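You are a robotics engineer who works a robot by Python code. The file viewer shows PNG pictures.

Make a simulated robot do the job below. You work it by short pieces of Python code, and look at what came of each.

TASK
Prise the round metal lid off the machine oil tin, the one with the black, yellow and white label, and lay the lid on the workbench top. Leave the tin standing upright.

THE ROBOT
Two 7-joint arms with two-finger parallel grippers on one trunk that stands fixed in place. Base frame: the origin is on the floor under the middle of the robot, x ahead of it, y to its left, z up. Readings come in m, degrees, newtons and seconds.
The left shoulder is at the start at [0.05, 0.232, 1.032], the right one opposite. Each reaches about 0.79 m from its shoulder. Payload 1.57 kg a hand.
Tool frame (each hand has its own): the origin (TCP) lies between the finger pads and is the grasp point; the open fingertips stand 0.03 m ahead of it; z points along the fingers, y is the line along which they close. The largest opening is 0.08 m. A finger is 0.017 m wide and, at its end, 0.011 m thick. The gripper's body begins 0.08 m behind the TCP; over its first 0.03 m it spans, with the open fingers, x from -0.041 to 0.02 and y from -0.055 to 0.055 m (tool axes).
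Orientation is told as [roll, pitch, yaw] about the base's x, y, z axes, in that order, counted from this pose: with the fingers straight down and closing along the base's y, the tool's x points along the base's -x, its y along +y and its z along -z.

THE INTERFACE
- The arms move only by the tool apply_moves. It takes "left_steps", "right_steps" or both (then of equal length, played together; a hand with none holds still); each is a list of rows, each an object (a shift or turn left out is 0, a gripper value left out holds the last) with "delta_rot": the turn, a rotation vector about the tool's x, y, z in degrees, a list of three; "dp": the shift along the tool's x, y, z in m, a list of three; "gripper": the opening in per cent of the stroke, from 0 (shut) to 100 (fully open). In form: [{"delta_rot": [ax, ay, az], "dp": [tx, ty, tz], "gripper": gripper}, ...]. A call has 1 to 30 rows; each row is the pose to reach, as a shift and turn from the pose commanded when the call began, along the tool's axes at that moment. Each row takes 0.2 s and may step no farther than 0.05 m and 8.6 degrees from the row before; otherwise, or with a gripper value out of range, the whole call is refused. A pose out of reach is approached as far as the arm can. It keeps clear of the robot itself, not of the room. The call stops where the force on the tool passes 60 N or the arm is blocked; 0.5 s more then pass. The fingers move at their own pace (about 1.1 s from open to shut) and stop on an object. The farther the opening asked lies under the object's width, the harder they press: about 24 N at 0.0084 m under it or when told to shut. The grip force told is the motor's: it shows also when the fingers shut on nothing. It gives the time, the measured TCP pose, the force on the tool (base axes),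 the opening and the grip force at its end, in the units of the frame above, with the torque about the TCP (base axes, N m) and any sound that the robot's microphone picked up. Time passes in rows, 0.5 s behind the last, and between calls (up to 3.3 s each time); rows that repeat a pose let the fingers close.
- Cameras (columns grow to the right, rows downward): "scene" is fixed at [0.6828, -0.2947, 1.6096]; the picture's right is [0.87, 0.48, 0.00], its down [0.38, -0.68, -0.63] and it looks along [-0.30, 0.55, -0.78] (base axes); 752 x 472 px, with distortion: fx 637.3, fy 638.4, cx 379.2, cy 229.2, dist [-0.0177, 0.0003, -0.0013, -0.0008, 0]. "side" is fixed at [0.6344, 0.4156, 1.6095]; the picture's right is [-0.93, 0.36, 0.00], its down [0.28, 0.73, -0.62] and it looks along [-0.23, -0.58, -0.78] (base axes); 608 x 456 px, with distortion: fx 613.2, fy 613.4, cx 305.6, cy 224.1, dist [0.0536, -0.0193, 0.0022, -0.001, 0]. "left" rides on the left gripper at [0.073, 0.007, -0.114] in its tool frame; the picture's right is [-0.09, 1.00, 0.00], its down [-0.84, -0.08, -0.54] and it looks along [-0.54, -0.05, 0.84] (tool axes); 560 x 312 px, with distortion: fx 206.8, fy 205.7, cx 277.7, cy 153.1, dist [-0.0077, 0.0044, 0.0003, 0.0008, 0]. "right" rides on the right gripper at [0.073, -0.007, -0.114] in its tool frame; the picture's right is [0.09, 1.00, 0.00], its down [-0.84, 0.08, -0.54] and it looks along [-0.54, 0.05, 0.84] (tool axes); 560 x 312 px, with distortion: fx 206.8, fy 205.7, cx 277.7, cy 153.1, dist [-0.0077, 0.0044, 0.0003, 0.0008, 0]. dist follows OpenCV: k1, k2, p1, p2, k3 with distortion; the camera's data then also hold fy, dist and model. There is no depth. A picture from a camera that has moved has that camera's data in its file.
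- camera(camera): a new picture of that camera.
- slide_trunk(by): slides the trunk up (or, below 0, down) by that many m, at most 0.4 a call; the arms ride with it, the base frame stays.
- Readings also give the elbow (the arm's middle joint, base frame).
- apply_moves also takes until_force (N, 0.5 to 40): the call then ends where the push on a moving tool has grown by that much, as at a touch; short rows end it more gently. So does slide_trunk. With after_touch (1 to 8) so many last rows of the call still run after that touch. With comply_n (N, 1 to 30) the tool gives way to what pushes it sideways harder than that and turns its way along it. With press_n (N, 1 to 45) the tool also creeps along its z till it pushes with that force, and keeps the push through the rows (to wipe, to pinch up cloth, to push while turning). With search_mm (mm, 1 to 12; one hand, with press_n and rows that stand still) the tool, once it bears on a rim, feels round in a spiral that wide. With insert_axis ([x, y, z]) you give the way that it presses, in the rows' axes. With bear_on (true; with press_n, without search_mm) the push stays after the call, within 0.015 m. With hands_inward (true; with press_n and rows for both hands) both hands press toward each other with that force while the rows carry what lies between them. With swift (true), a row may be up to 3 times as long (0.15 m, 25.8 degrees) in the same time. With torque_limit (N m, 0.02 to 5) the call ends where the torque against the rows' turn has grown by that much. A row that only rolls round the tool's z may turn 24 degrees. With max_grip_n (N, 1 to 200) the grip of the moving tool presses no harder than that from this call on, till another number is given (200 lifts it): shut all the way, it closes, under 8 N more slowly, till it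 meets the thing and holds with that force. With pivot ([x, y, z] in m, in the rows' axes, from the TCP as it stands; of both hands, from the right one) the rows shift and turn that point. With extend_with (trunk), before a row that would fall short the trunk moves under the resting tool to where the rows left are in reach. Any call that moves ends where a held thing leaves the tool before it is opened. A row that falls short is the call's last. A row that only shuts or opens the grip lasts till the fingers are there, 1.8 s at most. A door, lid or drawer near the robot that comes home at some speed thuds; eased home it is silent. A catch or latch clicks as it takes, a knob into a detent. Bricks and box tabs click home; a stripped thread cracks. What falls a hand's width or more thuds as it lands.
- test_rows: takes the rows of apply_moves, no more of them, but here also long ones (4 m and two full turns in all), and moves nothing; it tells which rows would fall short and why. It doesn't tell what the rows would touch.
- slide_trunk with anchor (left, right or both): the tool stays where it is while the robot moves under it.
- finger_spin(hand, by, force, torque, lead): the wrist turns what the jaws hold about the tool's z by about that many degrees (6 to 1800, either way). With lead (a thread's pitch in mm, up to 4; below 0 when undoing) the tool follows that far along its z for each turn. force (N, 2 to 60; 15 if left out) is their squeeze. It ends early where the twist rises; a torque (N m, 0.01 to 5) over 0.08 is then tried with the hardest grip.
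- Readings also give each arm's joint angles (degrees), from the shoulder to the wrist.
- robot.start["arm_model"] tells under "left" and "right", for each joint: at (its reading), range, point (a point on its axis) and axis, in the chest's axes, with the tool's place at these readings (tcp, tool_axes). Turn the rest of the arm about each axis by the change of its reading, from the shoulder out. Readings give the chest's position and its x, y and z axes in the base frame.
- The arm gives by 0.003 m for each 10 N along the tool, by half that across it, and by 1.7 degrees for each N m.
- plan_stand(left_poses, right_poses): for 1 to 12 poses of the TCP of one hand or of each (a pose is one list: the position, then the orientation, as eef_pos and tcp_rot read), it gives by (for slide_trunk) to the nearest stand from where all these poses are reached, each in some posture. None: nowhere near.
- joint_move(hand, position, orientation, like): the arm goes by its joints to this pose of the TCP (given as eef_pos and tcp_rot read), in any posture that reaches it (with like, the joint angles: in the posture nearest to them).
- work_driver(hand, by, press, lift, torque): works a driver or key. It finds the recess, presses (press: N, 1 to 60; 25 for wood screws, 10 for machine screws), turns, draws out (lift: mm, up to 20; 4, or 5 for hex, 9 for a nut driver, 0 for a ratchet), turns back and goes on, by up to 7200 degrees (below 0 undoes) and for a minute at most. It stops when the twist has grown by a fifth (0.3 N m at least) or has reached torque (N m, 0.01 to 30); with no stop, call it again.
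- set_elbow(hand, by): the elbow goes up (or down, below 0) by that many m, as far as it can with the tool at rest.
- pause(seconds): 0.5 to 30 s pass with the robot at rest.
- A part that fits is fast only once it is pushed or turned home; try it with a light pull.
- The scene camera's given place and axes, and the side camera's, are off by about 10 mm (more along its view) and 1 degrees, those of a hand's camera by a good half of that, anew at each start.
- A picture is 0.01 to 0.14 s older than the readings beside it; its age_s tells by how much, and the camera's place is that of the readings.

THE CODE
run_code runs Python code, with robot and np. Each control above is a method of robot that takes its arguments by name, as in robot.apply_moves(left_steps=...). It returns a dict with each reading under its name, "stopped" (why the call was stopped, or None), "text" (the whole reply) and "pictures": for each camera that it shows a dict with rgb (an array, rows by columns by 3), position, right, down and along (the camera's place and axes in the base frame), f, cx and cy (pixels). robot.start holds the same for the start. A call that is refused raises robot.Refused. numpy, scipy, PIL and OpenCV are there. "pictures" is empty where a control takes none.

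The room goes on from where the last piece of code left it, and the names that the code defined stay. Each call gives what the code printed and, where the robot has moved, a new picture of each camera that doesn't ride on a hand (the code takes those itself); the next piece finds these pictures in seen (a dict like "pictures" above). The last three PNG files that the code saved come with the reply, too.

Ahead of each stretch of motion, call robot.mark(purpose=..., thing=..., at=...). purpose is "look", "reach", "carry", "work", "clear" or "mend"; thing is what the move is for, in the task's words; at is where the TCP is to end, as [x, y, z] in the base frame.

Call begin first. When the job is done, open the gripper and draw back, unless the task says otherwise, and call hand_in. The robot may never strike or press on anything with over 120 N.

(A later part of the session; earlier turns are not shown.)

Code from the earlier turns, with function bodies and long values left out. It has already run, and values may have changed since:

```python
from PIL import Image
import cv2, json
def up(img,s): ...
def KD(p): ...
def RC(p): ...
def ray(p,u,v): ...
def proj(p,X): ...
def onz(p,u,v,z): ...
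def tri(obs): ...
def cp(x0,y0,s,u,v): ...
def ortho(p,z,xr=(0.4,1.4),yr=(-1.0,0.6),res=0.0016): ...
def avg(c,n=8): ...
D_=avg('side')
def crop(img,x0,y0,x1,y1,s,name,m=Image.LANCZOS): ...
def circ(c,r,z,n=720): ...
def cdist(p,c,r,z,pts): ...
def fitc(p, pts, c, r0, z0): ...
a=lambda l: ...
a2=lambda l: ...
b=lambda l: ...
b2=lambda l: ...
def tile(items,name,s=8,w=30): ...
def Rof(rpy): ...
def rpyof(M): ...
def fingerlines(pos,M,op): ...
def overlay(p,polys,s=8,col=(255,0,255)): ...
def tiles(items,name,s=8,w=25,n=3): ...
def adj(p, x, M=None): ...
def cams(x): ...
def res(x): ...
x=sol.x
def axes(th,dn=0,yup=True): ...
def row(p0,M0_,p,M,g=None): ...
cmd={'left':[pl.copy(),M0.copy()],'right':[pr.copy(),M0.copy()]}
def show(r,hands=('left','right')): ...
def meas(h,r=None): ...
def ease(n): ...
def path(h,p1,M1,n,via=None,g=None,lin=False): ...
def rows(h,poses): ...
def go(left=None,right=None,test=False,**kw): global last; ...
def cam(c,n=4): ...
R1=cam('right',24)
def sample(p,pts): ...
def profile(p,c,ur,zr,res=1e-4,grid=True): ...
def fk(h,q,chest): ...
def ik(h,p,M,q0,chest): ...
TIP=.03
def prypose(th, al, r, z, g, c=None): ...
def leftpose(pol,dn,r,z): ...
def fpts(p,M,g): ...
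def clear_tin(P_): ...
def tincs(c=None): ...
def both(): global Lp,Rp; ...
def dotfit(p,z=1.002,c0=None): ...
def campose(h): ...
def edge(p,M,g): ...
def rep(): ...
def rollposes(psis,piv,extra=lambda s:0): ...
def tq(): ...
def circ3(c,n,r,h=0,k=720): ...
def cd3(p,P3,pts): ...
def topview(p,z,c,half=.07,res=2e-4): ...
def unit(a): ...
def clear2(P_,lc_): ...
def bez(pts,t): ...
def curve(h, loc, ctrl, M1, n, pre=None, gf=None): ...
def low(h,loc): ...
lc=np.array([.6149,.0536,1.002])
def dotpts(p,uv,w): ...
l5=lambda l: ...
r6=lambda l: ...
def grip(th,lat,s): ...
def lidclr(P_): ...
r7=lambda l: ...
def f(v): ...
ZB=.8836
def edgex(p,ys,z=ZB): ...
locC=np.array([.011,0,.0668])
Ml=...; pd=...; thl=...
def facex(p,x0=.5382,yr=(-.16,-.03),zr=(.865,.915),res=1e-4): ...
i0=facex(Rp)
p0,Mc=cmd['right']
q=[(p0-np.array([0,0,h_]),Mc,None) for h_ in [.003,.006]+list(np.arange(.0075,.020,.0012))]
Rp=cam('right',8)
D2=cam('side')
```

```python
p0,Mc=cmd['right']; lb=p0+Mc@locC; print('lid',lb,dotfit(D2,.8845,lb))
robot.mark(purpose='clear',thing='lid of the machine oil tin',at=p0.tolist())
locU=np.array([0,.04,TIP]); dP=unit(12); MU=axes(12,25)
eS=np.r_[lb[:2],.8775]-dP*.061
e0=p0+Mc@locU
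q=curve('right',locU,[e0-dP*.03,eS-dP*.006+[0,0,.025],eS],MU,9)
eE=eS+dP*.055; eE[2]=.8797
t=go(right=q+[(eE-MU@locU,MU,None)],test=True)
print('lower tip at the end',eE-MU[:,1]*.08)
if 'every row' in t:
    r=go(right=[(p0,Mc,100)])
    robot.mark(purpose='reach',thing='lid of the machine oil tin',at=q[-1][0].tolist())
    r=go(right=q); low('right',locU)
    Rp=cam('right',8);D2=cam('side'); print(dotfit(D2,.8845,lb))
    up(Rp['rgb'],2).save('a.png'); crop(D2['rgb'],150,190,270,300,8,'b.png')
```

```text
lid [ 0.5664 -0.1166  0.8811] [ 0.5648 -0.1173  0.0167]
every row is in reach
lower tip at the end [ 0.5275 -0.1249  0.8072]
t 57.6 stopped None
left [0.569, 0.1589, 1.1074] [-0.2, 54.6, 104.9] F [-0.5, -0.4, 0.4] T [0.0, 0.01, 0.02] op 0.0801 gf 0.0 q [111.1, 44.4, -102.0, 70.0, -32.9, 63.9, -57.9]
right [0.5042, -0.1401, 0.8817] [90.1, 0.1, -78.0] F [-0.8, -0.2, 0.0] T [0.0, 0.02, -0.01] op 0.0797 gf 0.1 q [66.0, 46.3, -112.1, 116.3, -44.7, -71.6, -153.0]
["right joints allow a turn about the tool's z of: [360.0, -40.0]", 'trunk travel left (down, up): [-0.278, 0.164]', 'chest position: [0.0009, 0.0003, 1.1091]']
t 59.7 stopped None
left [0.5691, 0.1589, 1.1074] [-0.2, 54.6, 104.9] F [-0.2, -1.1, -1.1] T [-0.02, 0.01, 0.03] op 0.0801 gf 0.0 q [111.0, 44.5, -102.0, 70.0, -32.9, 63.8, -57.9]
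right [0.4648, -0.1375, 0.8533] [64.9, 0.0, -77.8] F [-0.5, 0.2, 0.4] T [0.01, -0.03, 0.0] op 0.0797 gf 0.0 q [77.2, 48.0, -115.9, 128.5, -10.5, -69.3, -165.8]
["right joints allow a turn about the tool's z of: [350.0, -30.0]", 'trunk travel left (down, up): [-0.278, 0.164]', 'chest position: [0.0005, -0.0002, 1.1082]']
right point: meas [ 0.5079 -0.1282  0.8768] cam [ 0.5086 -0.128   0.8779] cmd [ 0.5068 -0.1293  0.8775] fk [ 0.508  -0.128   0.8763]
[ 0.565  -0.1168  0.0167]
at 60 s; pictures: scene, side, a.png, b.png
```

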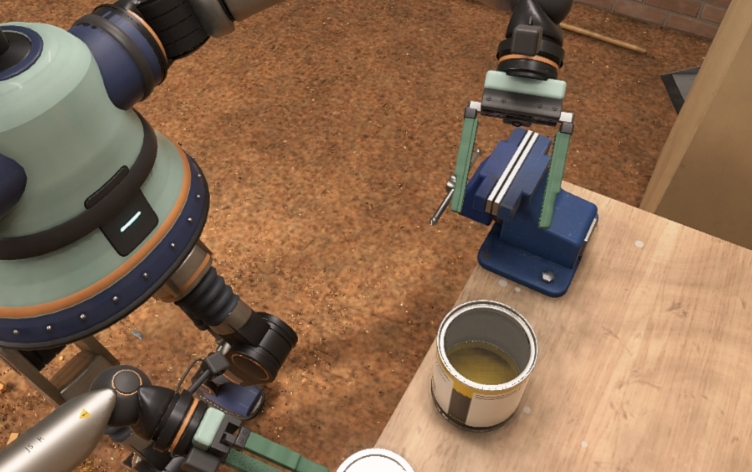

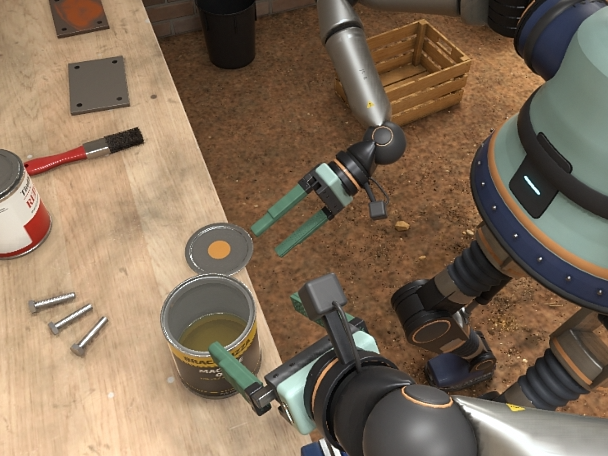

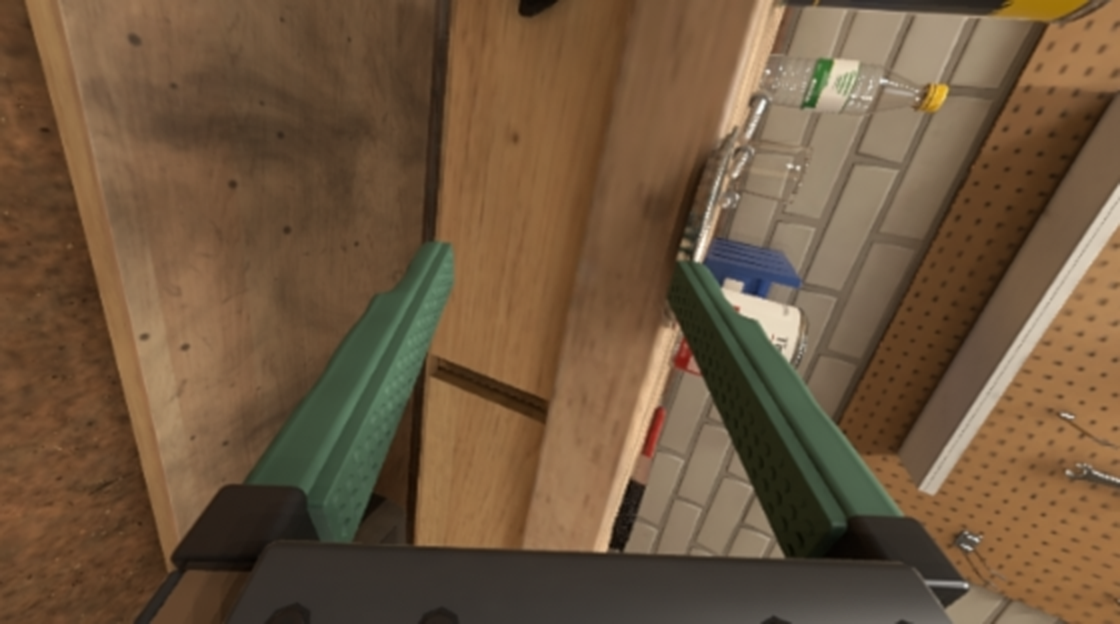

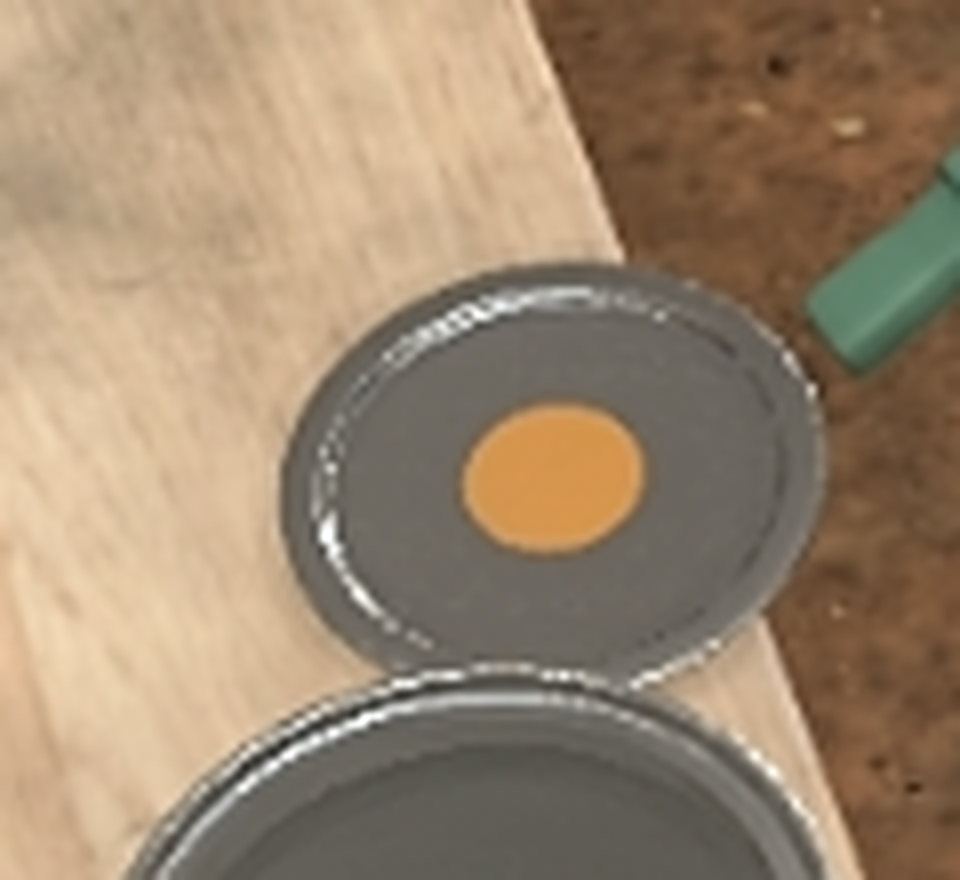

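```python
ss=np.arange(1,14)/13*.055
q=[(eS+dP*s_+np.array([0,0,.0041*min(1,s_/.021)])-MU@locU,MU,None) for s_ in ss]
robot.mark(purpose='carry',thing='lid of the machine oil tin',at=q[-1][0].tolist())
r=go(right=q,until_force=4); low('right',locU)
Rp=cam('right',8);D2=cam('side')
up(Rp['rgb'],2).save('a.png'); crop(D2['rgb'],120,190,270,310,7,'b.png')
```

```text
t 62.8 stopped None
left [0.569, 0.1589, 1.1074] [-0.2, 54.6, 104.9] F [-0.6, 0.3, 1.2] T [-0.01, 0.02, 0.0] op 0.0801 gf 0.1 q [112.0, 44.3, -103.8, 70.1, -31.5, 63.4, -58.7]
right [0.5183, -0.1268, 0.8579] [64.9, 0.0, -77.8] F [-0.8, 0.2, -0.1] T [-0.03, -0.03, 0.01] op 0.0797 gf 0.1 q [82.3, 42.6, -116.0, 118.3, -4.3, -62.4, -164.7]
["right joints allow a turn about the tool's z of: [330.0, -30.0]", 'trunk travel left (down, up): [-0.278, 0.164]', 'chest position: [0.0005, -0.0002, 1.1086]']
right point: meas [ 0.5614 -0.1175  0.8814] cam [ 0.5618 -0.1176  0.8824] cmd [ 0.5606 -0.1178  0.8816] fk [ 0.5611 -0.1172  0.8807]
at 63 s; pictures: scene, side, a.png, b.png
```

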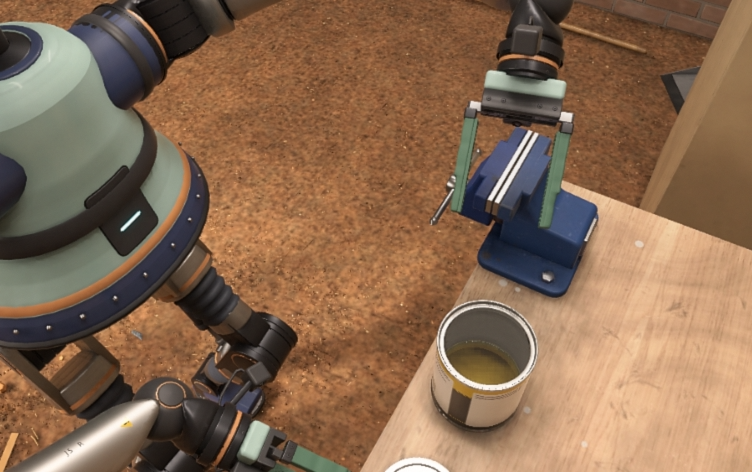

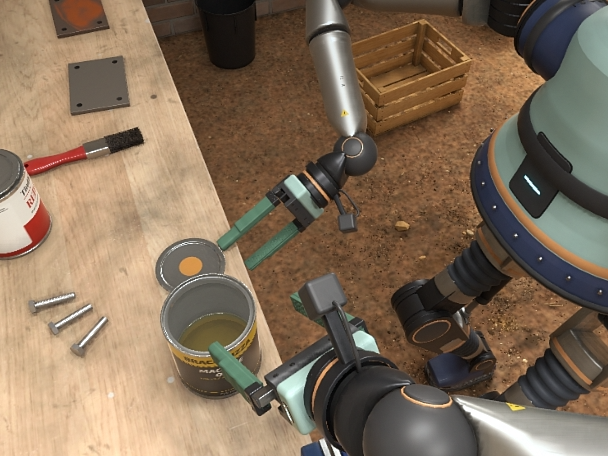

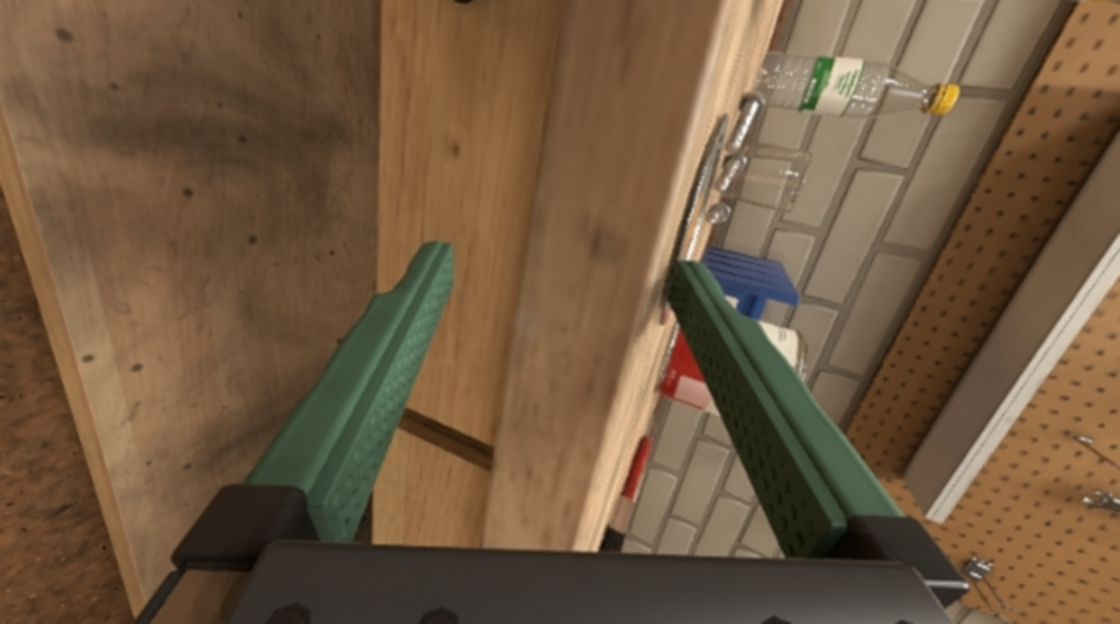

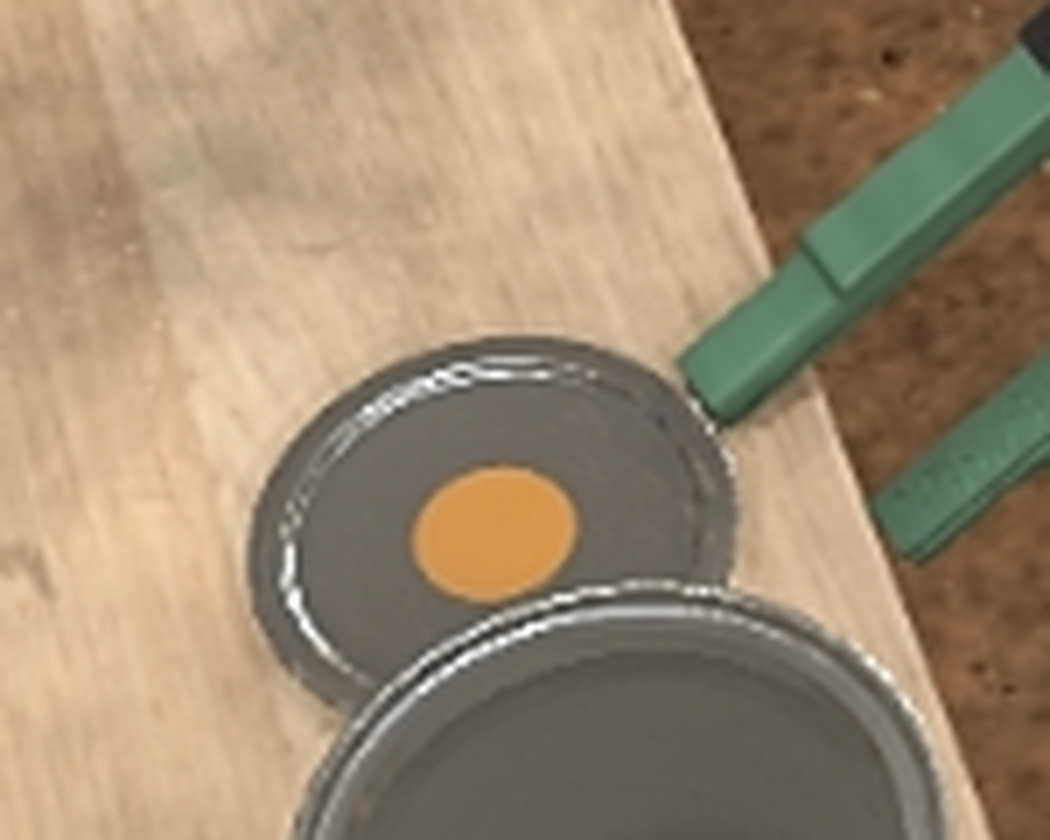

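```python
p0,Mc=cmd['right']; p1=p0-dP*.055+np.array([0,-.04,.13])
q=path('right',p1,Mc,9,via=p0-dP*.055+np.array([0,0,.02]))
t=go(right=q,test=True)
if 'every row' in t:
    robot.mark(purpose='clear',thing='lid of the machine oil tin',at=p1.tolist())
    r=go(right=q)
Rp=cam('right',6);D2=cam('side');S2=cam('scene');Lp=cam('left')
print('lid',dotfit(D2,.8835,np.array([.612,-.107])))
up(Rp['rgb'],2).save('a.png'); up(Lp['rgb'],2).save('b.png')
Image.fromarray(np.hstack([D_['rgb'][:,:320],D2['rgb'][:,:320]])).resize((1280,912),Image.LANCZOS).save('c.png')
```

```text
every row is in reach
t 65.0 stopped None
left [0.5691, 0.1589, 1.1072] [-0.2, 54.6, 104.9] F [0.7, -0.1, 1.4] T [-0.01, -0.01, 0.03] op 0.0801 gf 0.0 q [111.3, 44.5, -102.7, 70.1, -32.4, 63.6, -58.2]
right [0.4651, -0.1788, 0.9907] [64.8, 0.0, -77.9] F [-0.1, -0.3, 0.8] T [0.01, 0.05, 0.0] op 0.0797 gf 0.0 q [113.6, 60.5, -124.0, 140.9, 16.9, -61.0, -173.6]
["right joints allow a turn about the tool's z of: [360.0, -10.0]", 'trunk travel left (down, up): [-0.278, 0.164]', 'chest position: [0.0011, -0.0011, 1.111]']
lid [ 0.6108 -0.1038  0.0167]
at 65 s; pictures: scene, side, a.png, b.png, c.png
```

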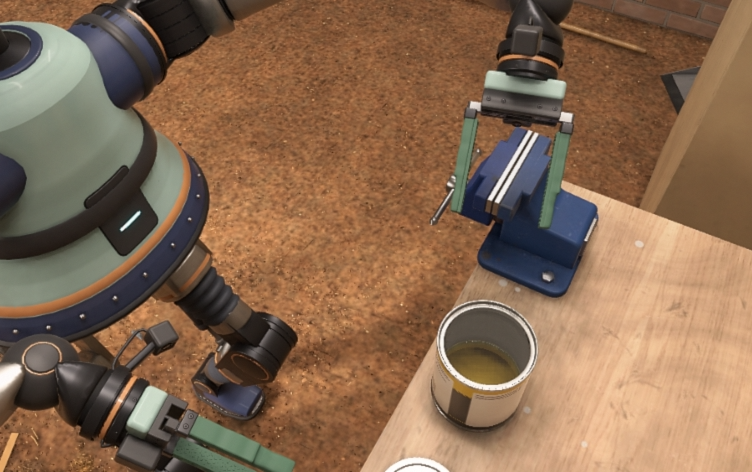

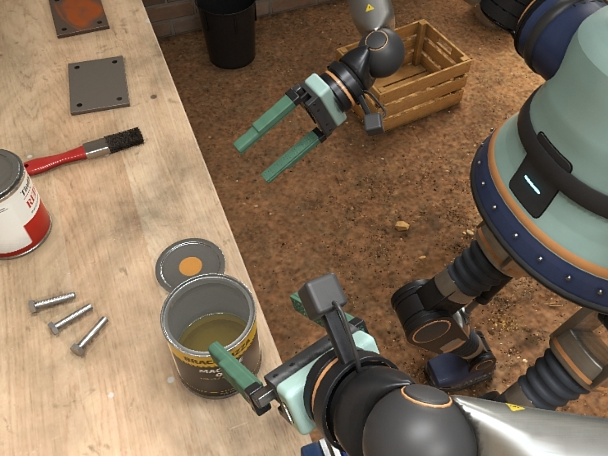

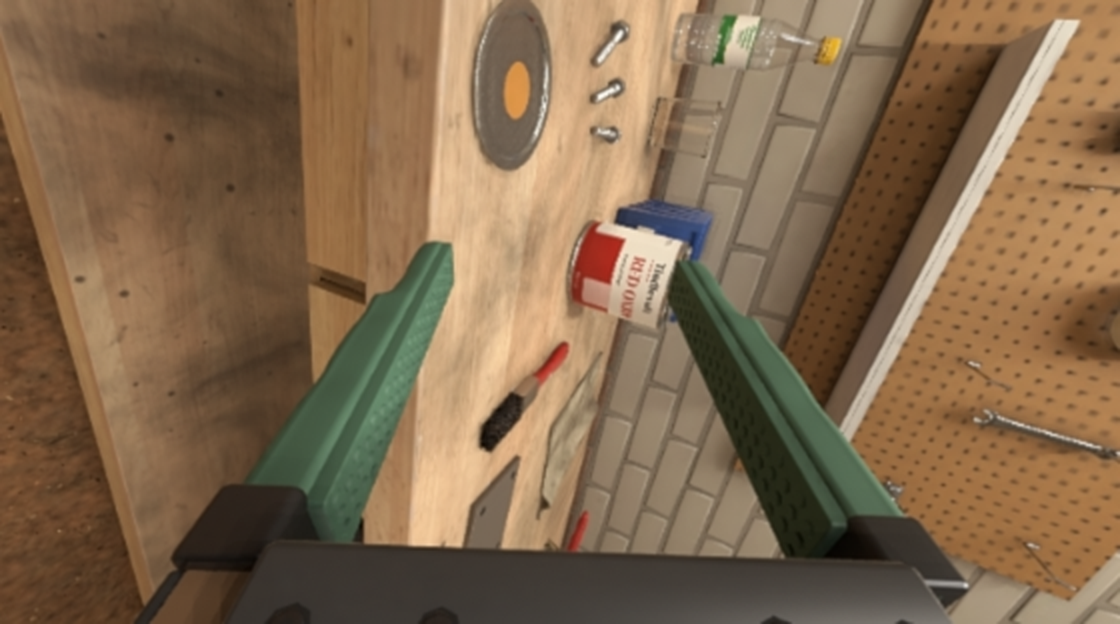

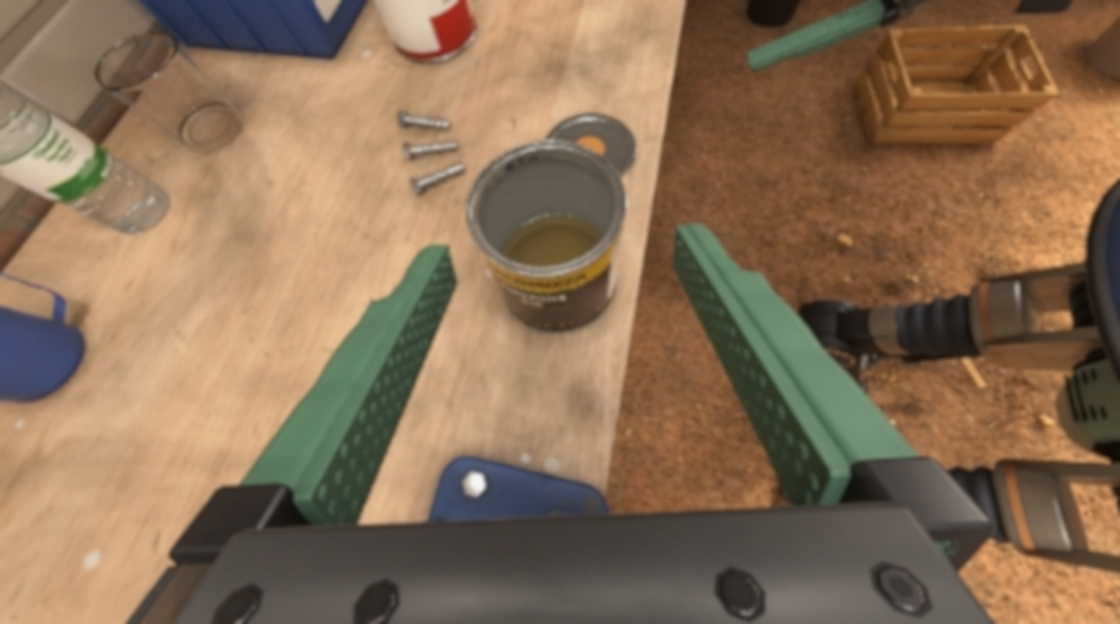

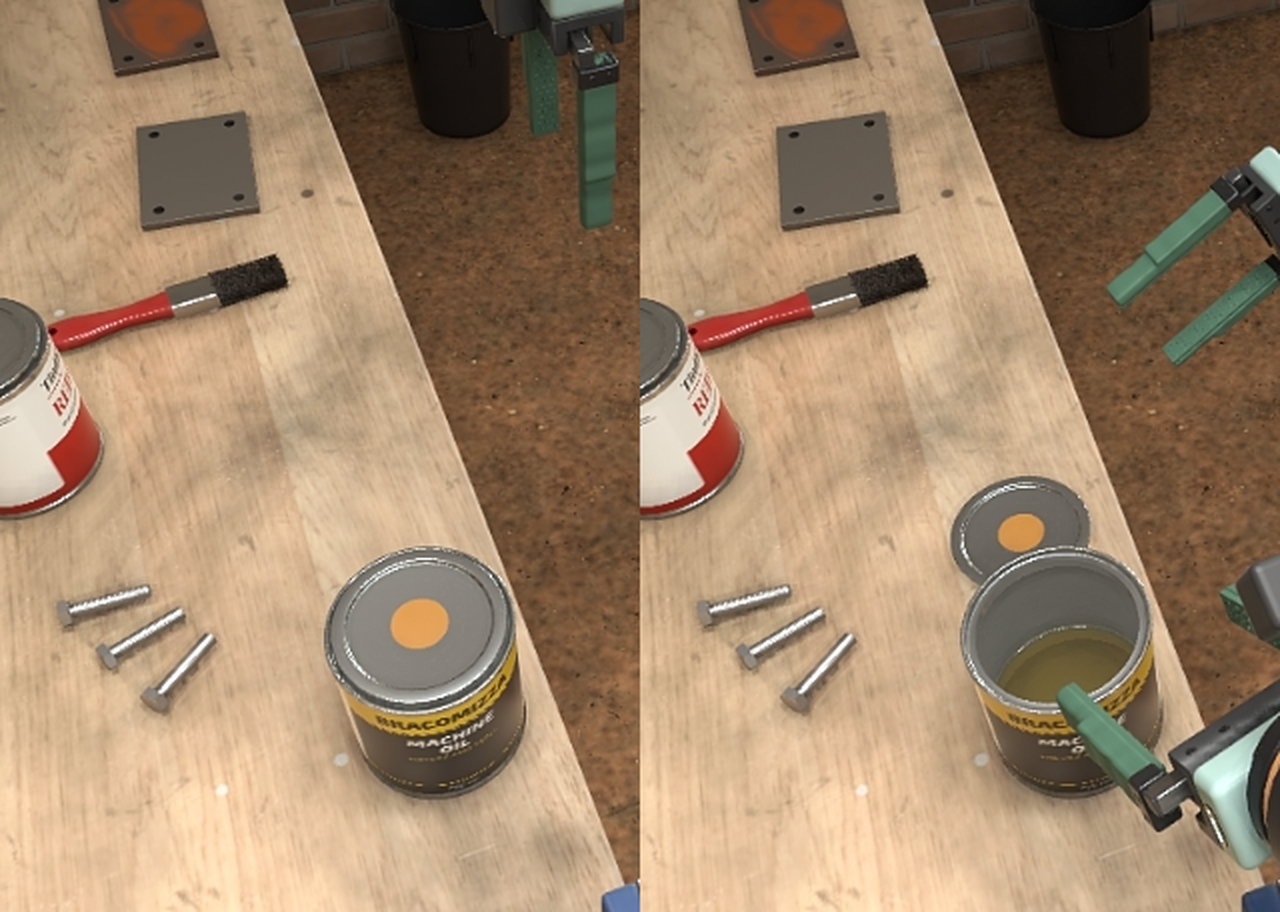

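Request:
hand_in()

```text
Handed in.
```

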